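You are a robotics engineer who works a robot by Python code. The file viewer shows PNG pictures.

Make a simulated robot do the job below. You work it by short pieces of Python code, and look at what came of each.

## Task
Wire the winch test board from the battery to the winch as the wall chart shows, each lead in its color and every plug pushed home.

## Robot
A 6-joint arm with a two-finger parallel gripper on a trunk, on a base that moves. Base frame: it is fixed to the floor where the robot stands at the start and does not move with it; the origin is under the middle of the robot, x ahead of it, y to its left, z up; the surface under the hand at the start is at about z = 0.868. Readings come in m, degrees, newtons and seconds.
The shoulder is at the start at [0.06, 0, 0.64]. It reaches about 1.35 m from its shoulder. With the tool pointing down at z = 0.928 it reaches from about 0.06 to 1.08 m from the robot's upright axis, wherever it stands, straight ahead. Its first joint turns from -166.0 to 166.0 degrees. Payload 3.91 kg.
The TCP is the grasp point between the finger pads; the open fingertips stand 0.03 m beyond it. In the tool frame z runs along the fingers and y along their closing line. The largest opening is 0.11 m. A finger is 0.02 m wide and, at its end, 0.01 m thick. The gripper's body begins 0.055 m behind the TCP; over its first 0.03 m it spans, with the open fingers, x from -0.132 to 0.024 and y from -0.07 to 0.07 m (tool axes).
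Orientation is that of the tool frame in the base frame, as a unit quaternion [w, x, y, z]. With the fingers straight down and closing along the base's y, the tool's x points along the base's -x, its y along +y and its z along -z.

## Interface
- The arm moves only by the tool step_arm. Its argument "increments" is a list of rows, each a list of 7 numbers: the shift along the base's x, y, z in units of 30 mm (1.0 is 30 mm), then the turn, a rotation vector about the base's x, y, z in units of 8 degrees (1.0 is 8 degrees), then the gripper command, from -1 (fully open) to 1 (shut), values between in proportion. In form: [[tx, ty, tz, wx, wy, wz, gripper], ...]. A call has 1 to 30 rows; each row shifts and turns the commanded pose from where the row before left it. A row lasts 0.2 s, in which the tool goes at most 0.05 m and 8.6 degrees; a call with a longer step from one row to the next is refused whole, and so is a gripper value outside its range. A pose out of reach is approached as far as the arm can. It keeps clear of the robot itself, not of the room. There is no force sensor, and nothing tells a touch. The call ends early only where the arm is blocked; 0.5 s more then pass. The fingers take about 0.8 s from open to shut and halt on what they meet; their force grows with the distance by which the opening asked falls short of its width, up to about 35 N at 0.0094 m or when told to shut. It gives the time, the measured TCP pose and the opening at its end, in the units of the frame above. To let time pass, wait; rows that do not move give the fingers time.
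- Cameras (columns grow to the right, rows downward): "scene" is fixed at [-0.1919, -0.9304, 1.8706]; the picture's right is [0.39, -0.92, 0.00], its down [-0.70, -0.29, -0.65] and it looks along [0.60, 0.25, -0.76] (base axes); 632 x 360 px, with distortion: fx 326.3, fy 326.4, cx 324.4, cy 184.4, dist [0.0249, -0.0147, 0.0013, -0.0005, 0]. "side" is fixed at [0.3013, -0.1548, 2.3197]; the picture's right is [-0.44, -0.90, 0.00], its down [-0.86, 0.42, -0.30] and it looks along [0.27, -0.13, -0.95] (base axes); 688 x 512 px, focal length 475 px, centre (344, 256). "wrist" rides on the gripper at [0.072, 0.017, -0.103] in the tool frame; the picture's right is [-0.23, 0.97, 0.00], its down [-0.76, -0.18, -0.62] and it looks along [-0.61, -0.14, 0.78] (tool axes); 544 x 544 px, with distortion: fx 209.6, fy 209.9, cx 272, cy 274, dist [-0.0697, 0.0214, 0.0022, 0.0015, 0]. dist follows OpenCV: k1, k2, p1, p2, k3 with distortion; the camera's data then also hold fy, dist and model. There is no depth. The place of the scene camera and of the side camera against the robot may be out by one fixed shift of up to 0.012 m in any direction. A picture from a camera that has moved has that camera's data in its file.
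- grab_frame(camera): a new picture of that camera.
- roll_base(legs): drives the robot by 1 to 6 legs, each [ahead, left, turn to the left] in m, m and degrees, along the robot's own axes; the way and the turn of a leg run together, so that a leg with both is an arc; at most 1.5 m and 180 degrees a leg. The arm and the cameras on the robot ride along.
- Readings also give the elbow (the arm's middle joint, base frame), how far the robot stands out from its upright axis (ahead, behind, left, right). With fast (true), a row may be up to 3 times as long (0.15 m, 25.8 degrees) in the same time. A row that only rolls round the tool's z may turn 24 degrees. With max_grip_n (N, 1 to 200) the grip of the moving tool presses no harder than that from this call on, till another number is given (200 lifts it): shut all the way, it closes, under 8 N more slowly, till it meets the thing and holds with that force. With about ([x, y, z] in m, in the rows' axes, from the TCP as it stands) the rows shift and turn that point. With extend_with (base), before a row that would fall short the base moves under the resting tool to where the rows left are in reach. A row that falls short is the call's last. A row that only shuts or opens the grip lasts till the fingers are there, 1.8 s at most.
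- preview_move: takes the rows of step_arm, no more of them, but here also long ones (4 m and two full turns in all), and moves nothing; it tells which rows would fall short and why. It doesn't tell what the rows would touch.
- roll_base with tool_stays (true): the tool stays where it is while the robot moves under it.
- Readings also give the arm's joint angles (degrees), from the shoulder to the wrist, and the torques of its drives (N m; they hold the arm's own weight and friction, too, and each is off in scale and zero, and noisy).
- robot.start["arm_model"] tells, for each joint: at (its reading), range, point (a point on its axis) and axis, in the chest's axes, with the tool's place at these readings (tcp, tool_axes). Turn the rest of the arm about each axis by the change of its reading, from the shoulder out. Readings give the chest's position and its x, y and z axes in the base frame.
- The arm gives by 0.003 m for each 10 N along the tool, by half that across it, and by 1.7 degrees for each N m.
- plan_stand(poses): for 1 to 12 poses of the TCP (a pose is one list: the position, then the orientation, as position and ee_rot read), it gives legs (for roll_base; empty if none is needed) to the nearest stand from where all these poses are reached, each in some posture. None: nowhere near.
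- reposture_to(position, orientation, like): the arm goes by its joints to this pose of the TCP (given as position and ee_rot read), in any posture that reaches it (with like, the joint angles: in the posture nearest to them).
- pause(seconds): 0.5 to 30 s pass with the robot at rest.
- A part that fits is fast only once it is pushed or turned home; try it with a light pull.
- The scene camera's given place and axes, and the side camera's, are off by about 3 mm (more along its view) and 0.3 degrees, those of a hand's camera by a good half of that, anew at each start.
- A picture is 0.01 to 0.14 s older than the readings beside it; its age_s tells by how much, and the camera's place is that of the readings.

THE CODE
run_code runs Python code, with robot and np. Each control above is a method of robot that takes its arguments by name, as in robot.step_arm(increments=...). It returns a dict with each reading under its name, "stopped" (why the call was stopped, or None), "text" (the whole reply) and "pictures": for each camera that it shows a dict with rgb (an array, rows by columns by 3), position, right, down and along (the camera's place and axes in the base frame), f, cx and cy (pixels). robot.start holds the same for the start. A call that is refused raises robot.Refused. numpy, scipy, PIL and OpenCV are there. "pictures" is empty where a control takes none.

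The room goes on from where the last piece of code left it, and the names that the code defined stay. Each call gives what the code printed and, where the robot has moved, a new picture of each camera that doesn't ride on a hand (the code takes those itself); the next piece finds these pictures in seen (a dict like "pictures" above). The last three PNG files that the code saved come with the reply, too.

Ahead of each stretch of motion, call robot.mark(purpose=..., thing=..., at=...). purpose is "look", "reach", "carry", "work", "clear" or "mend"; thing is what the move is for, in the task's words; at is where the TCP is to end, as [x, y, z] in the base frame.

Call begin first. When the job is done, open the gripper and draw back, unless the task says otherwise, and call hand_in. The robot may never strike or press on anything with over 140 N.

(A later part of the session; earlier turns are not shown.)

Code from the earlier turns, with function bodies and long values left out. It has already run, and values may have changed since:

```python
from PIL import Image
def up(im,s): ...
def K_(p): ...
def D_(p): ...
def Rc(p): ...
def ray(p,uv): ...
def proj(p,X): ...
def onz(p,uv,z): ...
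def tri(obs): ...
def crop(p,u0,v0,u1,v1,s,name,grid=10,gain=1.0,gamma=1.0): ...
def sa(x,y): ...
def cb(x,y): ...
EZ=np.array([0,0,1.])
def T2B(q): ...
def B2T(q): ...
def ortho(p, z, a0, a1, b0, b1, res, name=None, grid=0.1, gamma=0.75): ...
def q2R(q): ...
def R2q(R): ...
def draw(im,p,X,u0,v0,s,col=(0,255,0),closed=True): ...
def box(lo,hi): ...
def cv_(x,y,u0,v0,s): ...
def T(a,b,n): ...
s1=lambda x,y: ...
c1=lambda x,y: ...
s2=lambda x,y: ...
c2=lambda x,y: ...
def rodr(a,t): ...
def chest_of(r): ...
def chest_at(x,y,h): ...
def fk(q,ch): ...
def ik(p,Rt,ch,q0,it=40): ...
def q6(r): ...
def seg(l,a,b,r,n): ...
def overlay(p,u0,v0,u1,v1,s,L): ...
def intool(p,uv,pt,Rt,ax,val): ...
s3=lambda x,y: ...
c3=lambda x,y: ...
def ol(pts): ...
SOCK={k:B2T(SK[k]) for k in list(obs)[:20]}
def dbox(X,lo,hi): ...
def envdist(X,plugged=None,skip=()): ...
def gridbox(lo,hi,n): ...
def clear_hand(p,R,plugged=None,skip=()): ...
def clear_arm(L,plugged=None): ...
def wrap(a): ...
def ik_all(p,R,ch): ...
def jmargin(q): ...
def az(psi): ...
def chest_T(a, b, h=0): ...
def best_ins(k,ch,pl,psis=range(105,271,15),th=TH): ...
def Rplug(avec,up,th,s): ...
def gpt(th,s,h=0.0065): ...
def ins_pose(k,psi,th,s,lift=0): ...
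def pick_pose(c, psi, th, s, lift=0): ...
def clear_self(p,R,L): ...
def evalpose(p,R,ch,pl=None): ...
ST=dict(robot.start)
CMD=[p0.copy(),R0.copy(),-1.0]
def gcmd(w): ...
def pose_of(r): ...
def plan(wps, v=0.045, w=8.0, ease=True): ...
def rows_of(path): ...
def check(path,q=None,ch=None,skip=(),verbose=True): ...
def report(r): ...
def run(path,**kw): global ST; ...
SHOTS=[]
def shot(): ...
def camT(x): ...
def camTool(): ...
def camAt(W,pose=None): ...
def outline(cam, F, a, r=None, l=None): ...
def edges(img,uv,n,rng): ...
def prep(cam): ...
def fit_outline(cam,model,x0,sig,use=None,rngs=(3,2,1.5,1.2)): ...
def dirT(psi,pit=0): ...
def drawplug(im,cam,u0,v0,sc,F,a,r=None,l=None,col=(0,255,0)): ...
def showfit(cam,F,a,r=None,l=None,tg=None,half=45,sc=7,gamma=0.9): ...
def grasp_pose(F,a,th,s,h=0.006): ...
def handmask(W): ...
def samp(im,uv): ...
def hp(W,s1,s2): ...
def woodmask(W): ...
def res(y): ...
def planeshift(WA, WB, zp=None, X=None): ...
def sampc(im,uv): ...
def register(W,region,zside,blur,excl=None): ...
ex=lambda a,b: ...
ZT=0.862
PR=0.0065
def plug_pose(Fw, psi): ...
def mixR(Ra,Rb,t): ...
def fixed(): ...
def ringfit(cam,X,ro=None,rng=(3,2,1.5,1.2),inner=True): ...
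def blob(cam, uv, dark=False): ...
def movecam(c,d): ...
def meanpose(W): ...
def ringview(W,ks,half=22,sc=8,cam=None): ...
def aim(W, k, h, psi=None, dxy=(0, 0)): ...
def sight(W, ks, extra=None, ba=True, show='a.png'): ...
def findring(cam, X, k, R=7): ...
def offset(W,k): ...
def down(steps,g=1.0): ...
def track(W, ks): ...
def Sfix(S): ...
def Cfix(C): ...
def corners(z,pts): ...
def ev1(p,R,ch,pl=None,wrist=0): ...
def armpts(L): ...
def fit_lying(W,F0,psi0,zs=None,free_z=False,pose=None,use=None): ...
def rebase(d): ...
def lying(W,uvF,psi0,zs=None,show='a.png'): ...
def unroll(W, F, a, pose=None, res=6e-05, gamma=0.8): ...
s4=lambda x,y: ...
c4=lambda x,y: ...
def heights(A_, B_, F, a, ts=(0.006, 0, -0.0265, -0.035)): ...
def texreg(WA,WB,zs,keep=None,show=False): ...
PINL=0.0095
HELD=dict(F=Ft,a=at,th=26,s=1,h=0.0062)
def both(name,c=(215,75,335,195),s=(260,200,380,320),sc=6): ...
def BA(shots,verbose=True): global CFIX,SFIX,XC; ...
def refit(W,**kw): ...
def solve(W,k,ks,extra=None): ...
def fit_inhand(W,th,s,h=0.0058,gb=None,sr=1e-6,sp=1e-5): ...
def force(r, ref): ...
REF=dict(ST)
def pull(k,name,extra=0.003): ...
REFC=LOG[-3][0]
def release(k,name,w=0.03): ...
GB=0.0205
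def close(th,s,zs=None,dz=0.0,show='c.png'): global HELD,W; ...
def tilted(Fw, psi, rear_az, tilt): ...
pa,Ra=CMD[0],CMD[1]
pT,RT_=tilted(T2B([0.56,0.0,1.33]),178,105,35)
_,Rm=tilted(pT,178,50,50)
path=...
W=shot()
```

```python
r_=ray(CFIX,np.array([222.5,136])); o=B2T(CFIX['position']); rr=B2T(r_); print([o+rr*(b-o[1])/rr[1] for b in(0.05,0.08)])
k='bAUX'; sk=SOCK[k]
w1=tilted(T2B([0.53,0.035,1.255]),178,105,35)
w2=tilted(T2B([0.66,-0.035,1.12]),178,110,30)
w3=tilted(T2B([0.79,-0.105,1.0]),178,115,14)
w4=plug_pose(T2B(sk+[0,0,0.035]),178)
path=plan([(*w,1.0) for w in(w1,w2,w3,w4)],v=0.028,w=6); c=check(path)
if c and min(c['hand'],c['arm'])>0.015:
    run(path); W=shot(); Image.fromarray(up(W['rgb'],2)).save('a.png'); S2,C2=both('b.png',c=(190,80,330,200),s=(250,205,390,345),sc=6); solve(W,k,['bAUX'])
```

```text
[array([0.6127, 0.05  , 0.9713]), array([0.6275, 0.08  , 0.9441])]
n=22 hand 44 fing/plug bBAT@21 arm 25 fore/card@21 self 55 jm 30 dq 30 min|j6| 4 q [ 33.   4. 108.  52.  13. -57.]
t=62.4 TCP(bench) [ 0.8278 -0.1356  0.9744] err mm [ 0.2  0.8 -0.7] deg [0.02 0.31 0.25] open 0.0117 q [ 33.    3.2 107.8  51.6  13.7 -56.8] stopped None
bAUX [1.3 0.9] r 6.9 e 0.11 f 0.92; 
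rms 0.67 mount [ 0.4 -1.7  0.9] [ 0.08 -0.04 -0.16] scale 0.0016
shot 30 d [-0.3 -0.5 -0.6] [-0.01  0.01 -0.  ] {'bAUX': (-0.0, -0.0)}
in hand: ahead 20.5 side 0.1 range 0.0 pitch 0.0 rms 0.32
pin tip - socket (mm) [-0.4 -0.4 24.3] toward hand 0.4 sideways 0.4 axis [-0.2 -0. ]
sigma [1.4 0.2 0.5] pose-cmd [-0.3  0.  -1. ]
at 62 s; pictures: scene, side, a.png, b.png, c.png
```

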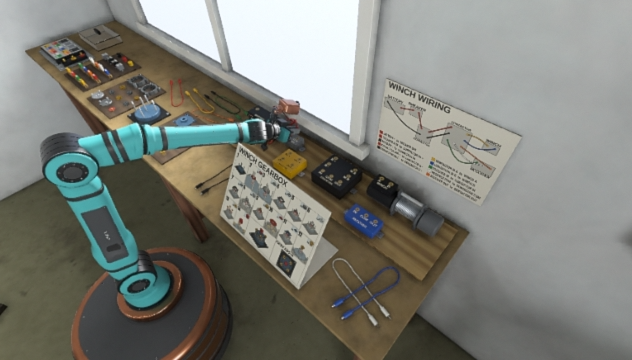

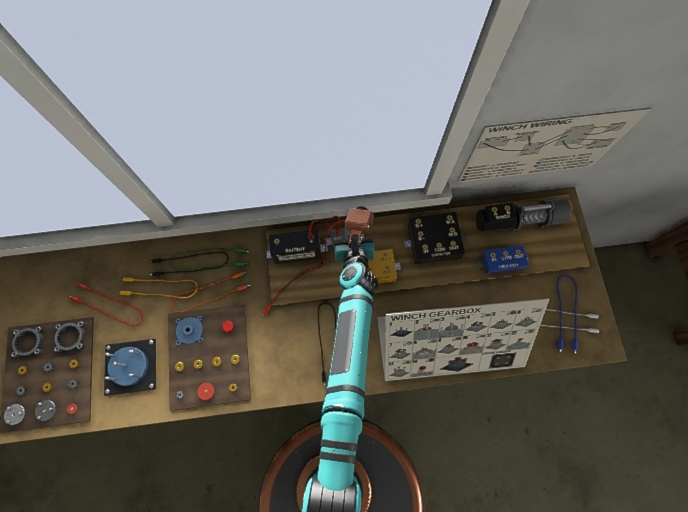

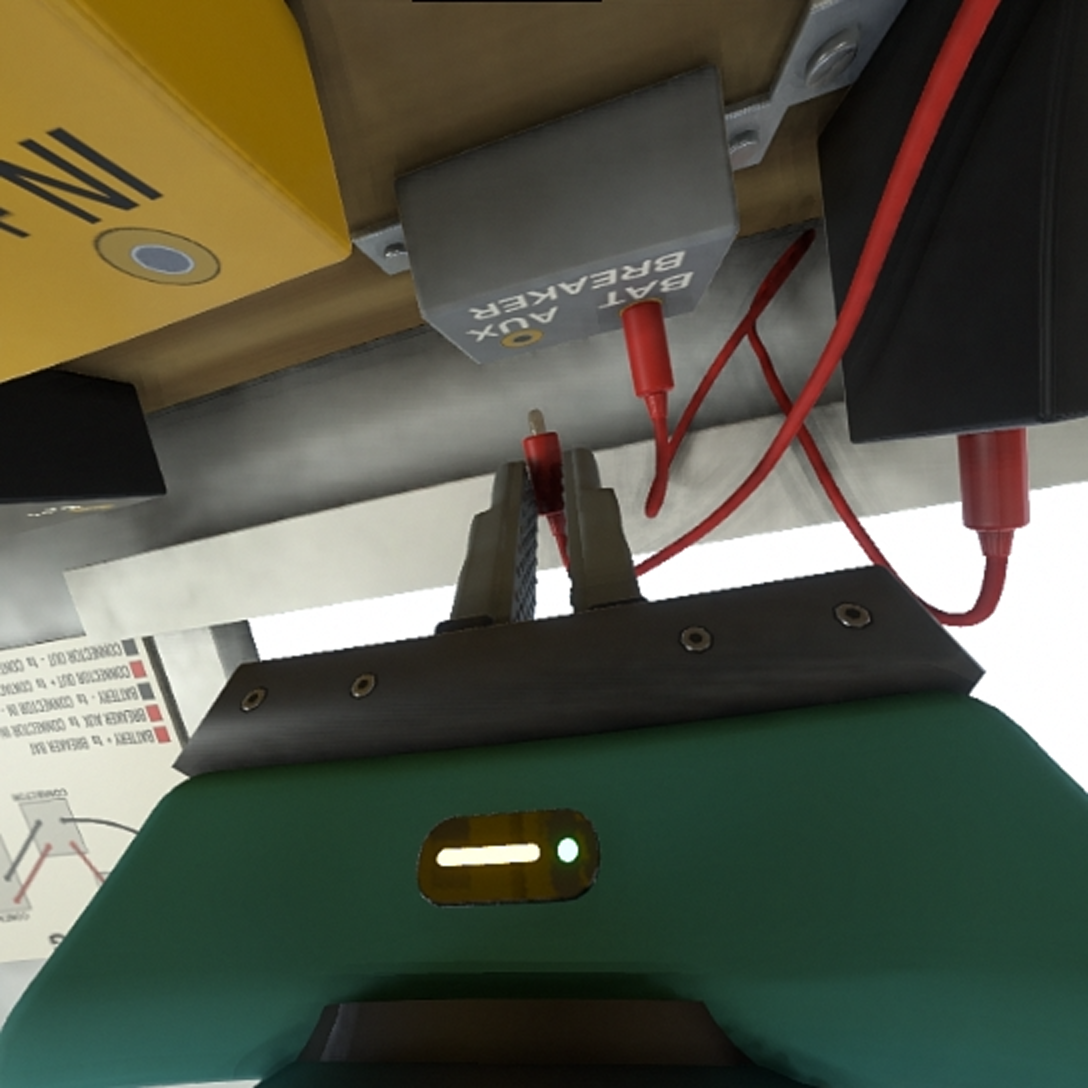

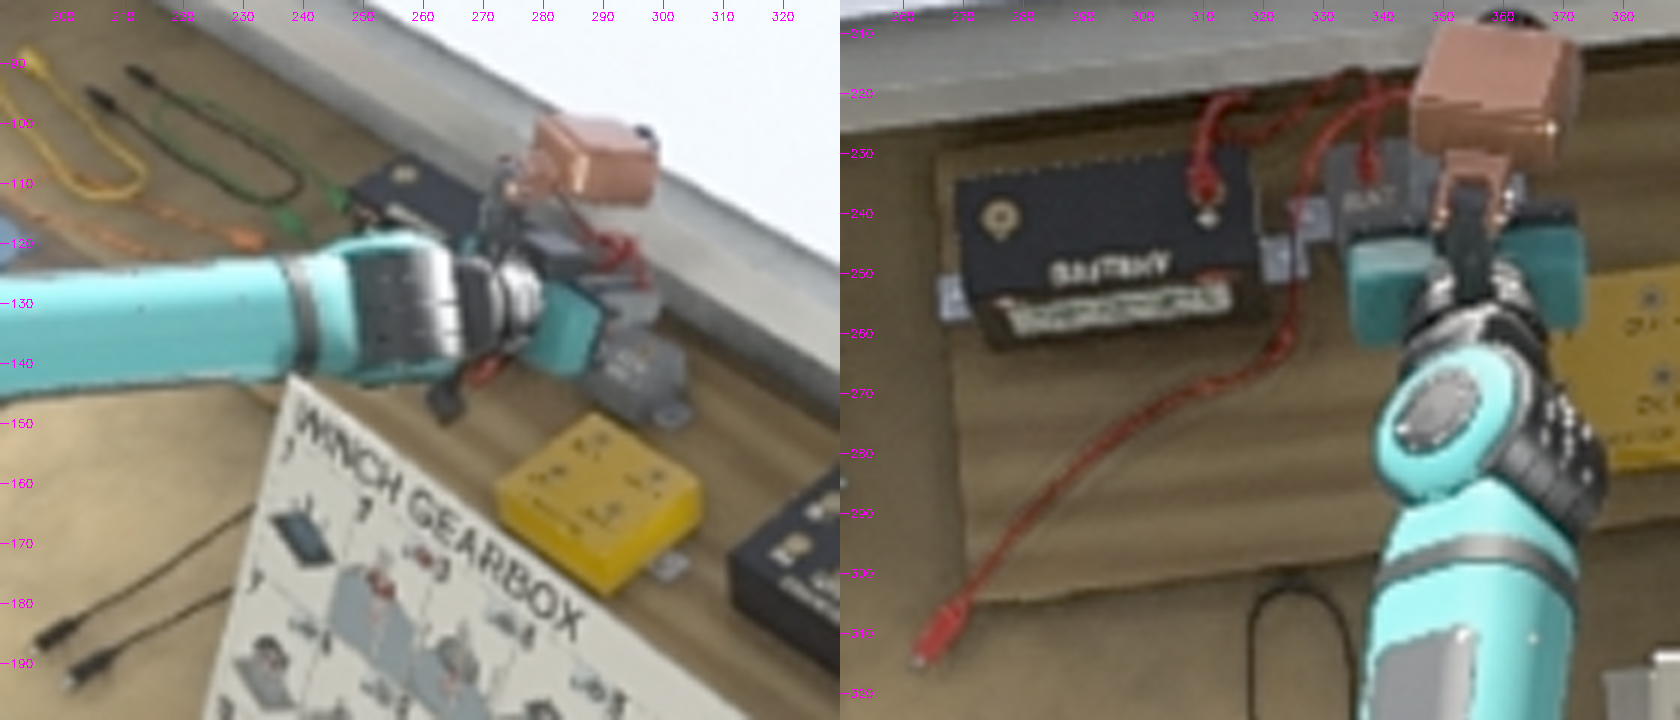

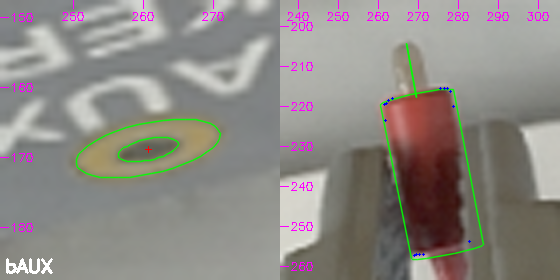

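```python
solve(W,k,['bAUX','cIN+'],extra={'cIN+':(80.5,129.5)})
Image.fromarray(np.ascontiguousarray(crop(W,0,310,100,420,9,None,grid=0,gamma=0.8)[::-1,::-1])).save('b.png')
```

```text
bAUX [-0.  0.] r 6.8 e 0.11 f 0.92; cIN+ [-5.5 -0.2] r 7.4 e 0.15 f 1.00; 
rms 0.68 mount [ 0.4 -1.5  1. ] [ 0.14 -0.06 -0.14] scale 0.0012
shot 30 d [ 1.1 -0.7 -1.1] [ 0.01 -0.06 -0.05] {'bAUX': (-0.0, 0.0), 'cIN+': (0.0, -0.1)}
in hand: ahead 20.5 side 0.1 range 0.0 pitch 0.0 rms 0.32
pin tip - socket (mm) [ 1.4 -0.6 23.7] toward hand -1.4 sideways 0.6 axis [-0.2 -0. ]
sigma [0.5 0.1 0.2] pose-cmd [ 1.1 -0.1 -1.5]
at 62 s; pictures: c.png, b.png
```

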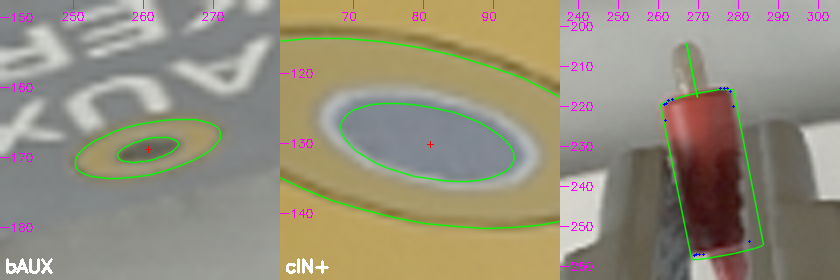

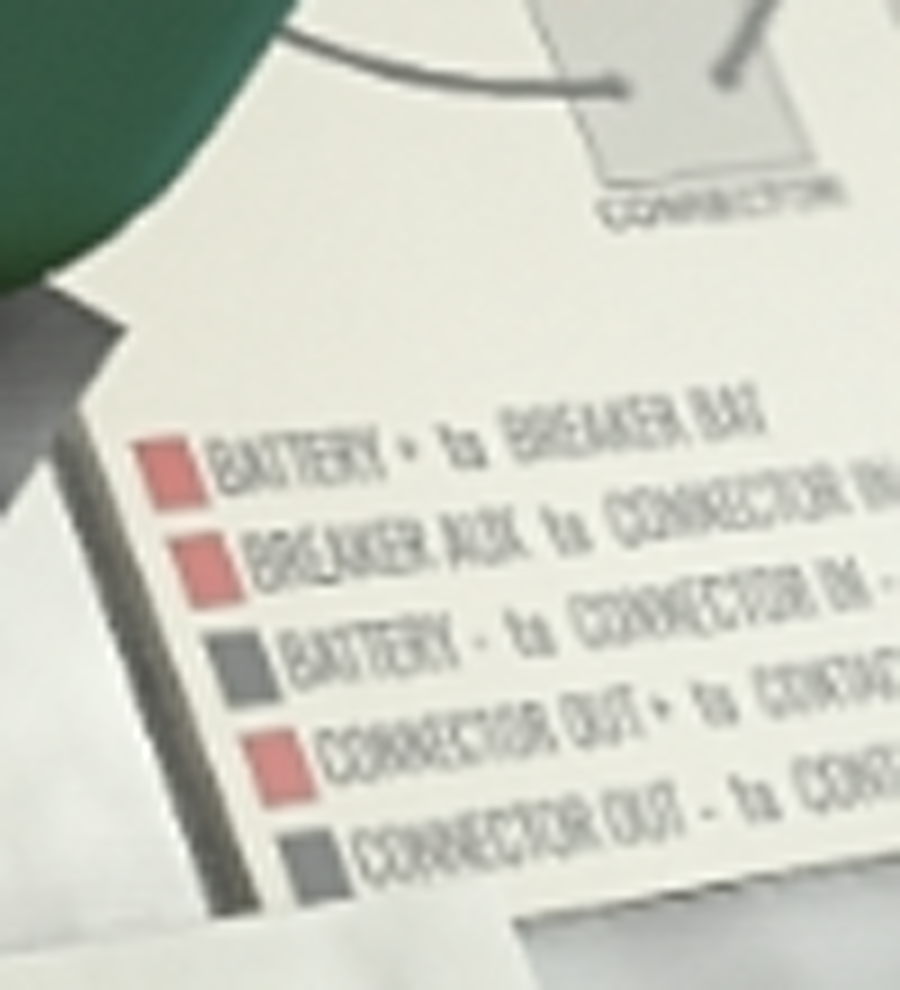

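```python
def lowhover(k,ks,h=0.003,extra=None):
    global W,REF,REFC
    pt,Rt=aim(W,k,PINL+h); dW=W['pose'][0]-W['cmd'][0]
    path=plan([(pt+[0,0,0.004],Rt,1.0)],v=0.012)+[(pt,Rt,1.0),(pt,Rt,1.0)]; check(path); run(path); REF=dict(ST); REFC=CMD[0].copy()
    W=shot(); W['pose']=(0.5*(meanpose(W)[0]+CMD[0]+dW),meanpose(W)[1]); return solve(W,k,ks,extra)
def enter(k,name,d,gain=1.0,depth=0.005):
    global W
    robot.mark(purpose='work',thing='press home '+name,at=[float(v) for v in CMD[0]-[0,0,d[2]+PINL]])
    p=CMD[0]-gain*T2B([d[0],d[1],0]); R=CMD[1]; tot=d[2]+depth
    run([(p-[0,0,max(0,d[2]-0.002)],R,1.),(p-[0,0,(max(0,d[2]-0.002)+tot)/2],R,1.),(p-[0,0,tot],R,1.)]); print('force',force(ST,REF))
    W=shot(); refit(W); crop(W,215,185,325,275,6,'b.png',gamma=0.7)
d=lowhover(k,['bAUX','cIN+'])
if np.hypot(d[0],d[1])<0.003 and len(W['obs'])==2: enter(k,'red plug in breaker AUX',d)
```

```text
n=4 hand 31 cam/connector@2 arm 26 fore/card@0 self 55 jm 38 dq 4 min|j6| 12 q [ 33.   4. 109.  61.  12. -66.]
t=63.5 TCP(bench) [ 0.8264 -0.1369  0.9543] err mm [ 0.4 -1.1 -0.1] deg [ 0.23  0.11 -0.03] open 0.0117 q [ 33.1   3.6 109.5  60.8  12.6 -66. ] stopped None
bAUX [-0.2 -3.1] r 7.5 e 0.25 f 0.64; cIN+ [-0.1 -5.1] r 7.2 e 0.17 f 1.00; 
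rms 0.68 mount [ 0.5 -1.5  1. ] [ 0.15 -0.07 -0.14] scale 0.0013
shot 31 d [ 0.2 -0.   1. ] [ 0.06 -0.13 -0.05] {'bAUX': (-0.0, 0.1), 'cIN+': (0.0, -0.1)}
in hand: ahead 20.5 side 0.1 range 0.0 pitch 0.0 rms 0.23
pin tip - socket (mm) [-1.  -0.3  6. ] toward hand 1.0 sideways 0.4 axis [0.2 0.3]
sigma [0.6 0.1 0.2] pose-cmd [-0.1 -0.7  1.2]
t=64.4 TCP(bench) [ 0.8267 -0.137   0.9466] err mm [-0.3 -1.5  3.2] deg [ 0.27 -0.25  0.23] open 0.0117 q [ 33.1   3.9 110.2  66.2  12.  -71.4] stopped None
force [7.1 3.5]
in hand: ahead 20.5 side 0.1 range 0.0 pitch 0.0 rms 0.18
at 64 s; pictures: scene, side, c.png, b.png
```

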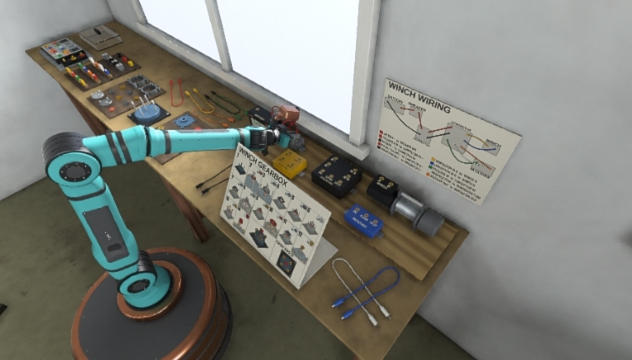

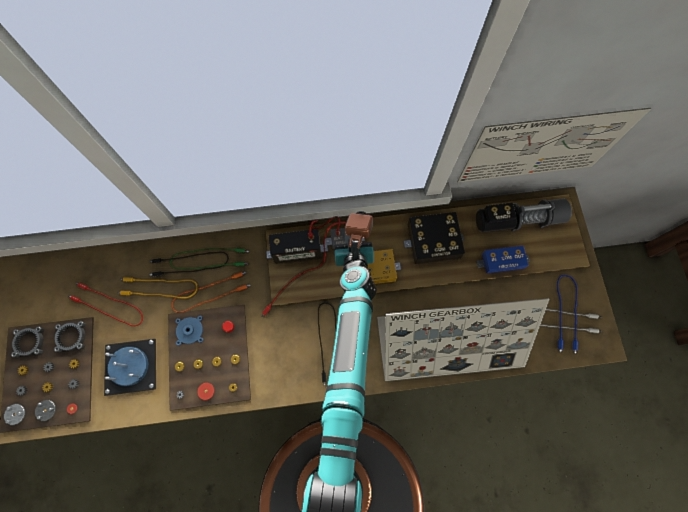

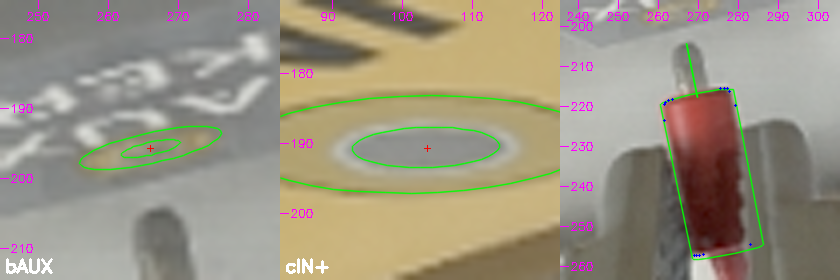

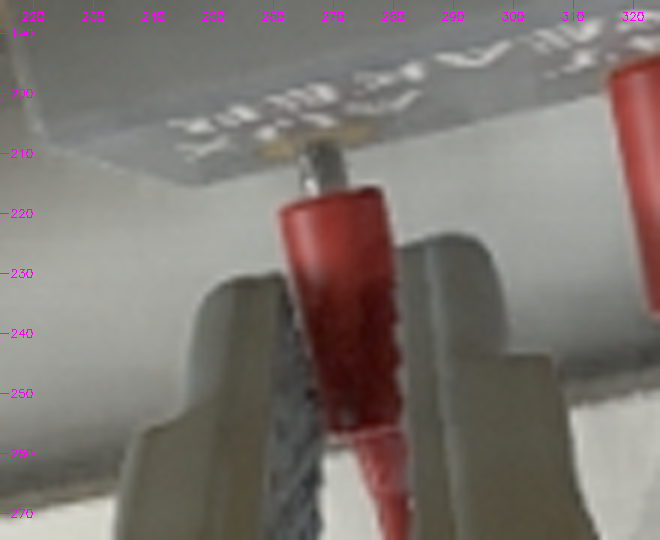

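```python
def seat(k,name,more=0.012,view=(235,195,305,275)):
    global W
    z0=pose_of(ST)[0][2]
    run(down([more/3,more/3,more/3])); f=force(ST,REF); print('press force',f,'hand sank %.1f mm'%((z0-pose_of(ST)[0][2])*1e3))
    W=shot(); refit(W); ok=(z0-pose_of(ST)[0][2])>0.0055
    if ok: pull(k,name); W=shot()
    Image.fromarray(np.hstack([crop(w,*view,7,None,gamma=0.7) for w in SHOTS[-2:]])).save('b.png'); return ok
seat(k,'red plug in breaker AUX')
```

```text
t=65.4 TCP(bench) [ 0.826  -0.135   0.9396] err mm [-1.   0.5  8.2] deg [ 0.11 -0.84 -0.05] open 0.0117 q [ 33.    4.2 110.9  73.   11.2 -78.3] stopped None
press force [21.4 11.4] hand sank 7.0 mm
in hand: ahead 20.4 side -0.1 range 0.0 pitch 0.0 rms 0.43
t=66.4 TCP(bench) [ 0.8264 -0.1365  0.9415] err mm [-0.6 -1.  -1.2] deg [0.37 0.54 0.09] open 0.0117 q [ 33.1   4.1 110.3  64.3  12.2 -69.6] stopped None
pull force [-9.4 -6.6] hand rose 1.9 mm
at 66 s; pictures: scene, side, b.png
```

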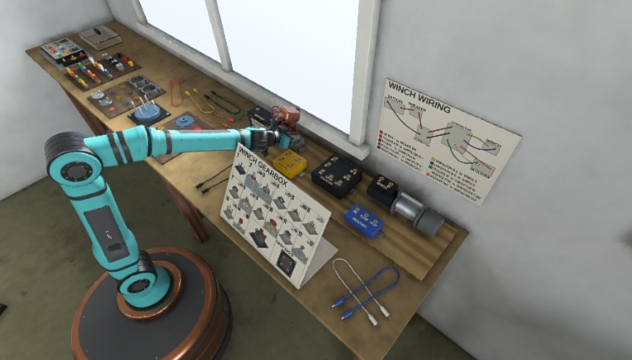

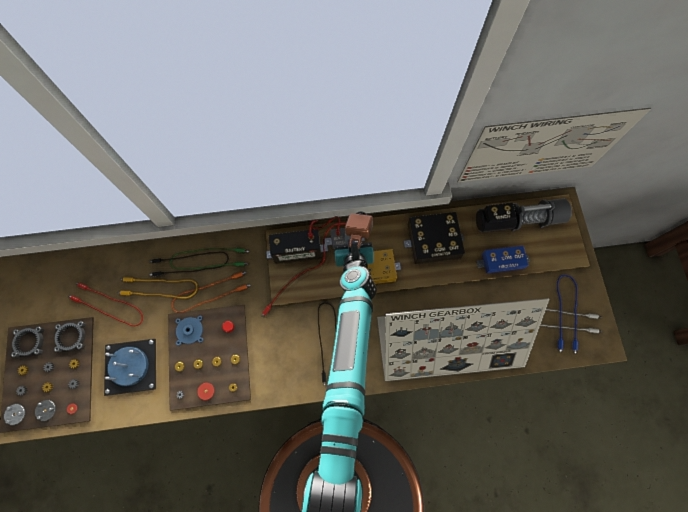

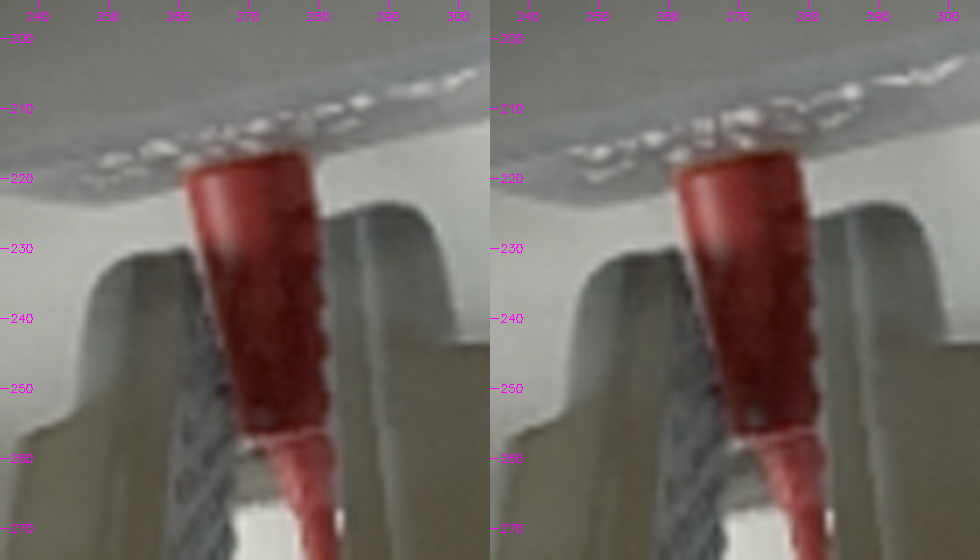

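```python
release(k,'red plug in breaker AUX',w=0.026)
S2,C2=fixed(); ortho(Sfix(S2),0.872,0.58,0.86,-0.14,0.20,0.0003,'a.png',grid=0.02)
```

```text
t=67.0 TCP(bench) [ 0.8268 -0.1364  0.9419] err mm [-0.2 -1.   2. ] deg [ 0.44 -0.06  0.36] open 0.0255 q [ 33.1   4.1 110.4  67.4  12.  -72.7] stopped None
at 67 s; pictures: scene, side, a.png
```

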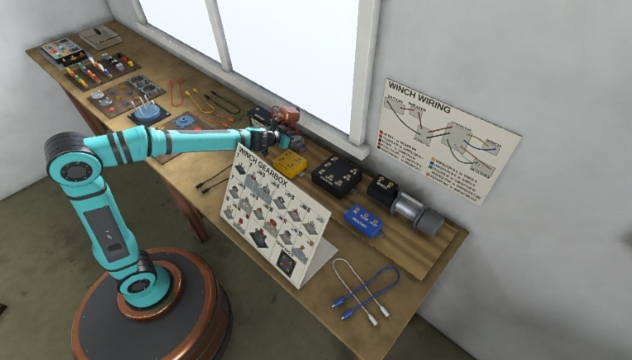

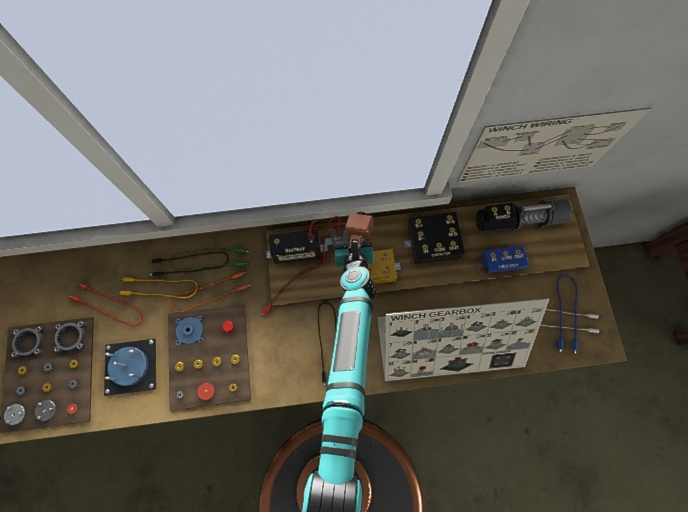

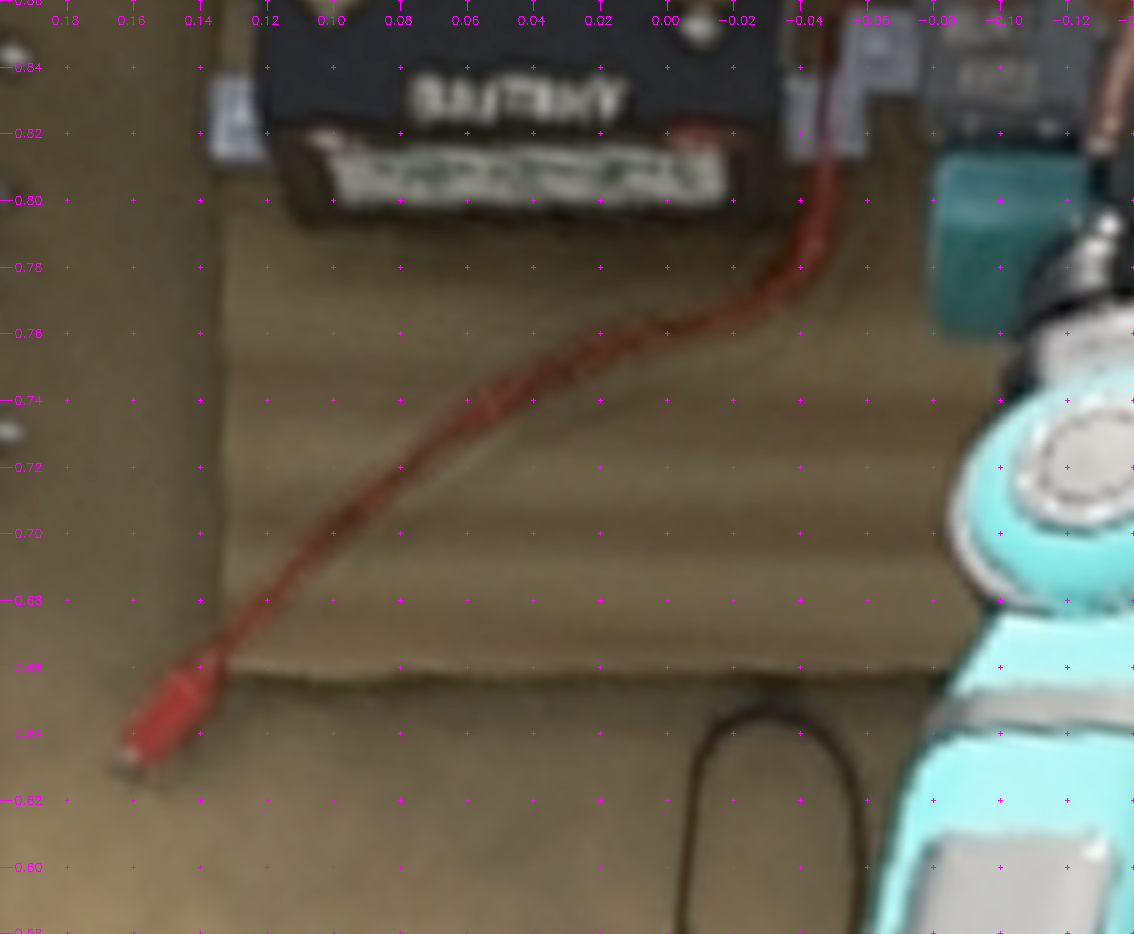

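```python
Fe=T2B([0.635,0.159,ZT+0.0063])
for th,ps in[(15,138),(15,132),(12,135),(18,130)]:
    a_=dirT(ps,-12); R=Rplug(a_,EZ,th+12,1); p=Fe-a_*GB-R@gpt(th+12,1,0.006); print(th,ps,B2T(p),ev1(p,R,chest_of(ST)))
a_=dirT(134,-12); Rg=Rplug(a_,EZ,26,1); pg=Fe-a_*GB-Rg@gpt(26,1,0.006)
Rp=Rplug(dirT(134),EZ,2,1); pp=pg+[0,0,0.05]+az(134)*0.005
p,R=CMD[0],CMD[1]; g=gcmd(0.036)
path=plan([(p-R[:,2]*0.04+T2B([0,0.002,0.006]),rodr(EZ,np.radians(-4))@R,gcmd(0.026)),(T2B([0.73,-0.08,1.0]),mixR(R,Rp,0.3),g),(T2B([0.66,0.08,1.0]),mixR(R,Rp,0.8),g),(pp,Rp,g)],v=0.04,w=8); c=check(path)
```

```text
15 138 [0.6526 0.1432 0.8992] hand=4 housing/battery | q=[ 11   6 102  12  82  47] arm=92 wrist/battery self=36
15 132 [0.6508 0.1414 0.8992] hand=14 housing/battery | q=[ 11   5 103  12  80  53] arm=95 wrist/battery self=39
12 135 [0.6513 0.1427 0.8992] hand=11 housing/battery | q=[ 10   5 103  10  79  51] arm=99 wrist/battery self=40
18 130 [0.6507 0.1403 0.899 ] hand=14 housing/battery | q=[ 12   6 103  15  82  53] arm=91 wrist/battery self=39
n=12 hand 35 cam/connector@0 arm 30 fore/card@0 self 40 jm 35 dq 35 min|j6| 10 q [  7.   2. 101.   2.  78.  57.]
at 67 s; pictures: none, as the robot has not moved
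```

```python
robot.mark(purpose='reach',thing='second red lead, free plug',at=[float(v) for v in pg])
run(path); W=shot(); WA=W; crop(W,170,150,390,330,5,'a.png',gamma=0.8); print(proj(camAt(W,meanpose(W)),Fe))
```

```text
t=70.1 TCP(bench) [0.6472 0.1455 0.9489] err mm [-0.6 -0.2 -0.3] deg [-0.14  0.07 -0.03] open 0.036 q [  7.2   1.3 101.4   1.6  78.2  57.4] stopped None
[270.3721 195.4605]
at 70 s; pictures: scene, side, a.png
```

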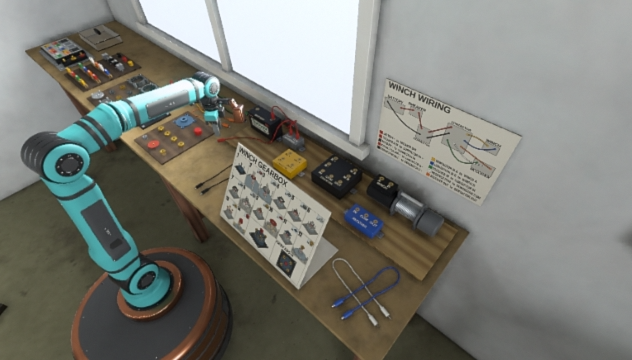

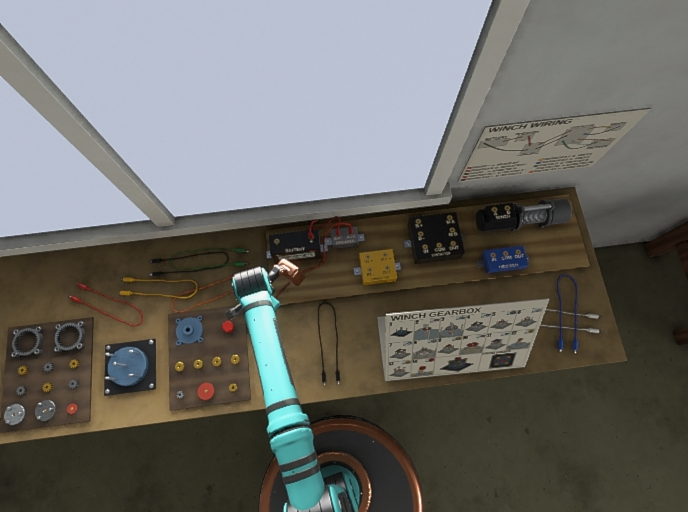

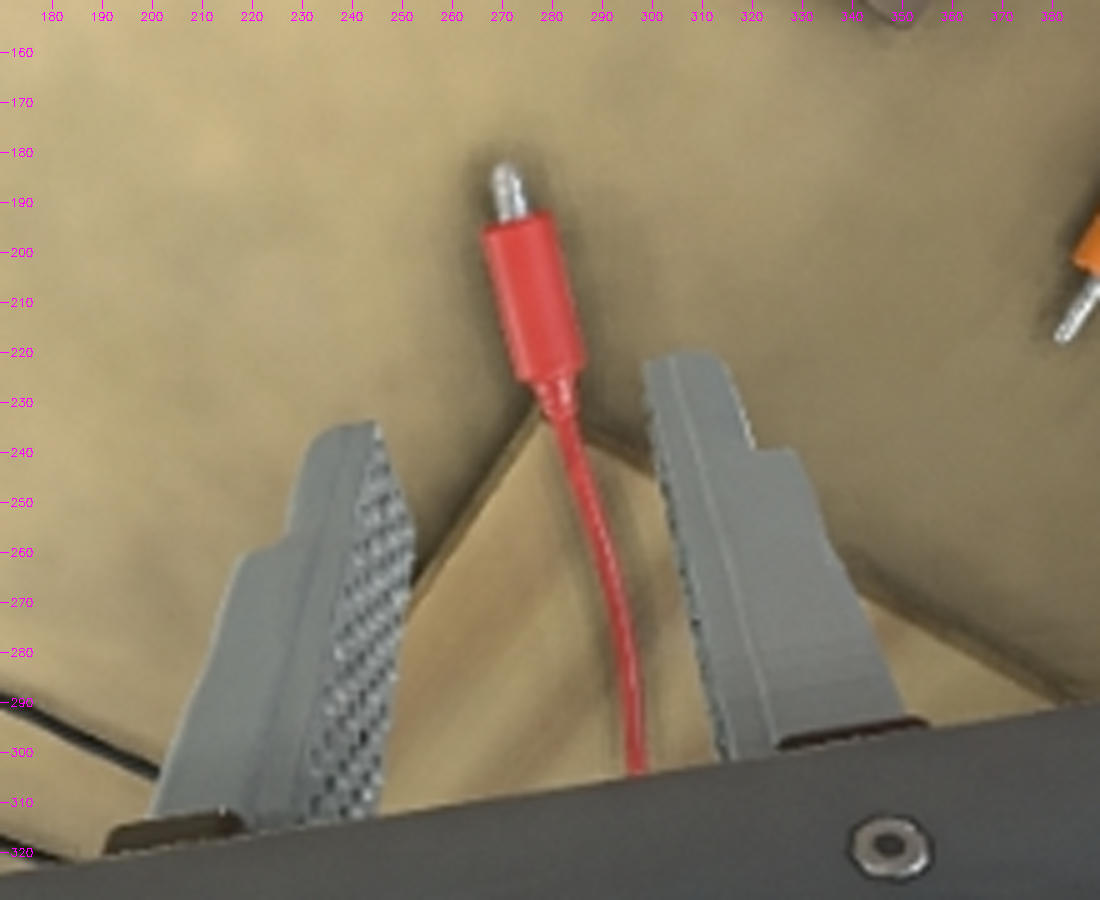

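```python
cam=camAt(WA,meanpose(WA)); dA=meanpose(WA)[0]-WA['cmd'][0]
F0=onz(cam,np.array([272.8,193.6]),ZT+0.0063)
model=lambda x:(np.array([x[0],x[1],ZT+PR*np.cos(np.radians(x[3]))]),dirT(x[2],x[3]))
x,tg,rms=fit_outline(cam,model,[F0[0],F0[1],138,-13],[0.003,0.003,5,1]); F,a=model(x); print(B2T(F),x[2:],rms)
a_=dirT(135,-13); Rg=Rplug(a_,EZ,27,1); pg=F-a*GB-Rg@gpt(27,1,0.0075)-0.5*dA*[1,1,0]
g=gcmd(0.03); path=plan([(pg+[0,0,0.006],Rg,g)],v=0.02,w=5)+[(pg,Rg,g),(pg,Rg,g)]; c=check(path)
if c and min(c['hand'],c['arm'])>0.006:
    run(path); print(ST['joint torques']); W=shot()
    A_,B_=texreg(WA,W,ZT,keep=lambda X:(X[:,0]>0.4)&(X[:,0]<0.645)&(X[:,1]<0.21)&(X[:,1]>0.0))
    x2,tg,rms=fit_outline(B_,model,x,[0.003,0.003,5,1]); print(B2T(model(x2)[0]),x2[2:],rms)
    strip=lambda c:{k:v for k,v in c.items() if k!='cmd'}
    Image.fromarray(np.vstack([unroll(strip(A_),F,a),unroll(strip(B_),F,a)])).save('a.png'); crop(W,190,170,370,320,5,'b.png',gamma=0.8)
```

```text
[0.6355 0.1618 0.8683] [135.6506 -13.6998] 0.41792713542264837
n=6 hand 8 housing/battery@3 arm 94 wrist/battery@4 self 38 jm 34 dq 3 min|j6| 79 q [ 11.   6. 103.  11.  80.  50.]
t=71.7 TCP(bench) [0.6523 0.1442 0.8991] err mm [-0.9 -0.4  0.5] deg [-0.06 -0.03 -0.09] open 0.0305 q [ 10.6   5.2 102.9  11.2  80.4  50.6] stopped None
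[0.69, -38.14, -0.58, -13.35, 0.01, -0.03, 0.0]
texreg [ 0.2  1.  -0.1] [ 0.04  0.22 -0.01] 13799 corr 0.86
[0.6357 0.1616 0.8683] [135.3192 -13.1093] 0.22876522074825437
at 72 s; pictures: scene, side, a.png, b.png
```

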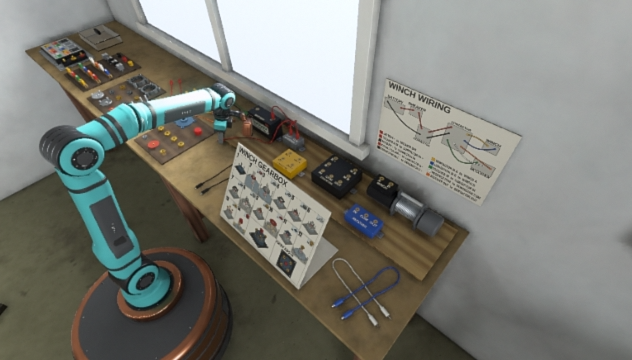

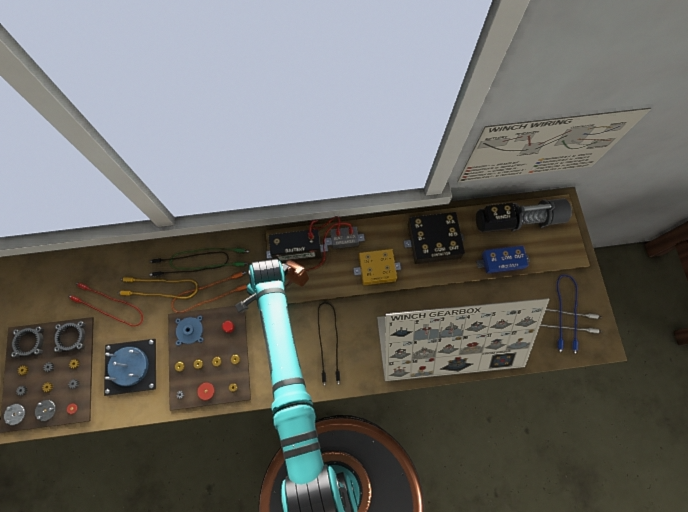

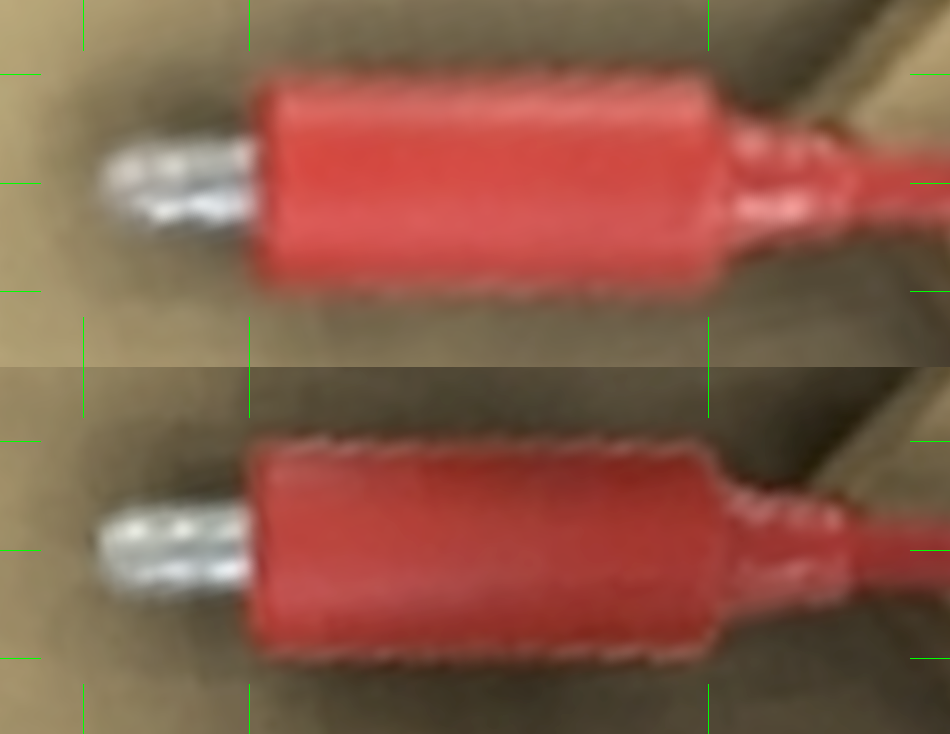

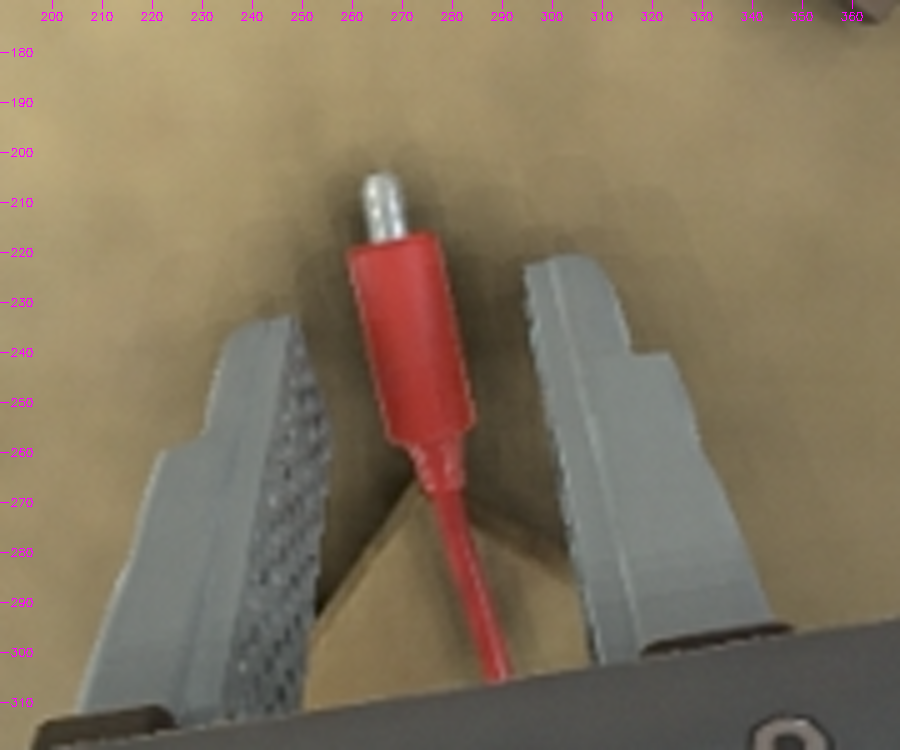

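```python
def close_on(F,a,s,show='c.png'):
    global HELD,W
    run([(CMD[0],CMD[1],1.0)]); W=shot(); p,R=meanpose(W); Ft=R.T@(F-p); at=R.T@a
    th=np.degrees(np.arctan2(at[2],s*at[0])); t=np.radians(th); dn=np.array([-s*np.sin(t),0,np.cos(t)]); h=(np.array([-s*0.01,0,0.03])-Ft)@dn
    a0=np.array([s*np.cos(t),0,np.sin(t)]); print('th %.1f h %.1f'%(th,h*1e3)); h=min(h,0.0085)
    HELD=dict(th=th,s=s,h=h,a=a0); HELD['F']=gpt(th,s,h)+((Ft-gpt(th,s,h))@a0)*a0
    Ft,at,tg,ct=refit(W); HELD.update(F=Ft,a=at)
    if show: Image.fromarray(showfit(ct,Ft,at,tg=tg,sc=5,gamma=0.7)).save(show)
close_on(F,a,1)
k='cIN+'
for psi in(120,130,140,150): print(psi,ev1(*plug_pose(T2B(SOCK[k]),psi),chest_of(ST)))
ph,Rh=plug_pose(T2B(SOCK[k]+[0,0,0.04]),135); pa,Ra=CMD[0],CMD[1]
path=plan([(pa+T2B([-0.005,0,0.04]),mixR(Ra,Rh,0.1),1.0),(T2B([0.66,0.0,1.01]),mixR(Ra,Rh,0.55),1.0),(ph+T2B([-0.025,0.03,0.025]),mixR(Ra,Rh,0.95),1.0),(ph,Rh,1.0)],v=0.035,w=7)
c=check(path)
if c and min(c['hand'],c['arm'])>0.012:
    robot.mark(purpose='carry',thing='second red lead, plug to connector IN +',at=[float(v) for v in ph-[0,0,0.04]])
    run(path); W=shot(); Image.fromarray(up(W['rgb'],2)).save('a.png'); S2,C2=both('b.png',c=(215,80,335,200),s=(280,200,400,320),sc=6); solve(W,k,['cIN+','cIN-','cOUT+','cOUT-'])
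```

```text
t=72.8 TCP(bench) [0.652  0.1441 0.8987] err mm [-1.2 -0.5  0.1] deg [ 0.03 -0.18  0.05] open 0.0115 q [ 10.7   5.1 103.   11.5  80.2  50.4] stopped None
th 27.6 h 7.4
in hand: ahead 18.8 side 0.2 range 0.0 pitch 0.0 rms 0.26
120 hand=30 fing/connector | q=[ 21   4 111 -74  51 101] arm=69 wrist/battery self=40
130 hand=30 fing/connector | q=[ 23   2 114 -77  41  98] arm=87 wrist/connector self=45
140 hand=30 fing/connector | q=[ 26   0 116 -79  29  94] arm=80 wrist/connector self=49
150 hand=30 fing/connector | q=[ 29  -2 118 -80  18  89] arm=64 fore/card self=52
n=14 hand 13 housing/battery@0 arm 103 fore/card@13 self 39 jm 35 dq 11 min|j6| 36 q [ 24.  -1. 112. -72.  36.  89.]
t=76.0 TCP(bench) [ 0.7476 -0.1634  0.9809] err mm [-1.1 -0.3 -0.5] deg [-0.06  0.01  0.25] open 0.0108 q [ 24.4  -1.1 112.5 -72.3  36.1  89.1] stopped None
cIN+ [ 1.4 -0.1] r 7.3 e 0.26 f 0.92; cIN- [ 0.7 -0.1] r 7.7 e 0.13 f 1.00; cOUT+ [0.6 0. ] r 7.8 e 0.10 f 0.78; cOUT- [0.5 0.8] r 7.4 e 0.09 f 0.81; 
rms 0.68 mount [ 0.4 -1.5  1.2] [ 0.15 -0.1  -0.09] scale 0.0012
shot 38 d [ 0.2 -1.4 -0.6] [ 0.09 -0.11 -0.03] {'cIN+': (-0.1, -0.0), 'cIN-': (0.1, 0.1), 'cOUT+': (0.1, 0.2), 'cOUT-': (-0.1, -0.3)}
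in hand: ahead 17.8 side 0.5 range 0.0 pitch 0.0 rms 0.33
pin tip - socket (mm) [-0.3 -1.6 30.1] toward hand -0.9 sideways 1.4 axis [ 0.1 -0. ]
sigma [0.3 0.5 0.2] pose-cmd [-0.5 -1.4 -1.2]
at 76 s; pictures: scene, side, a.png, b.png, c.png
```

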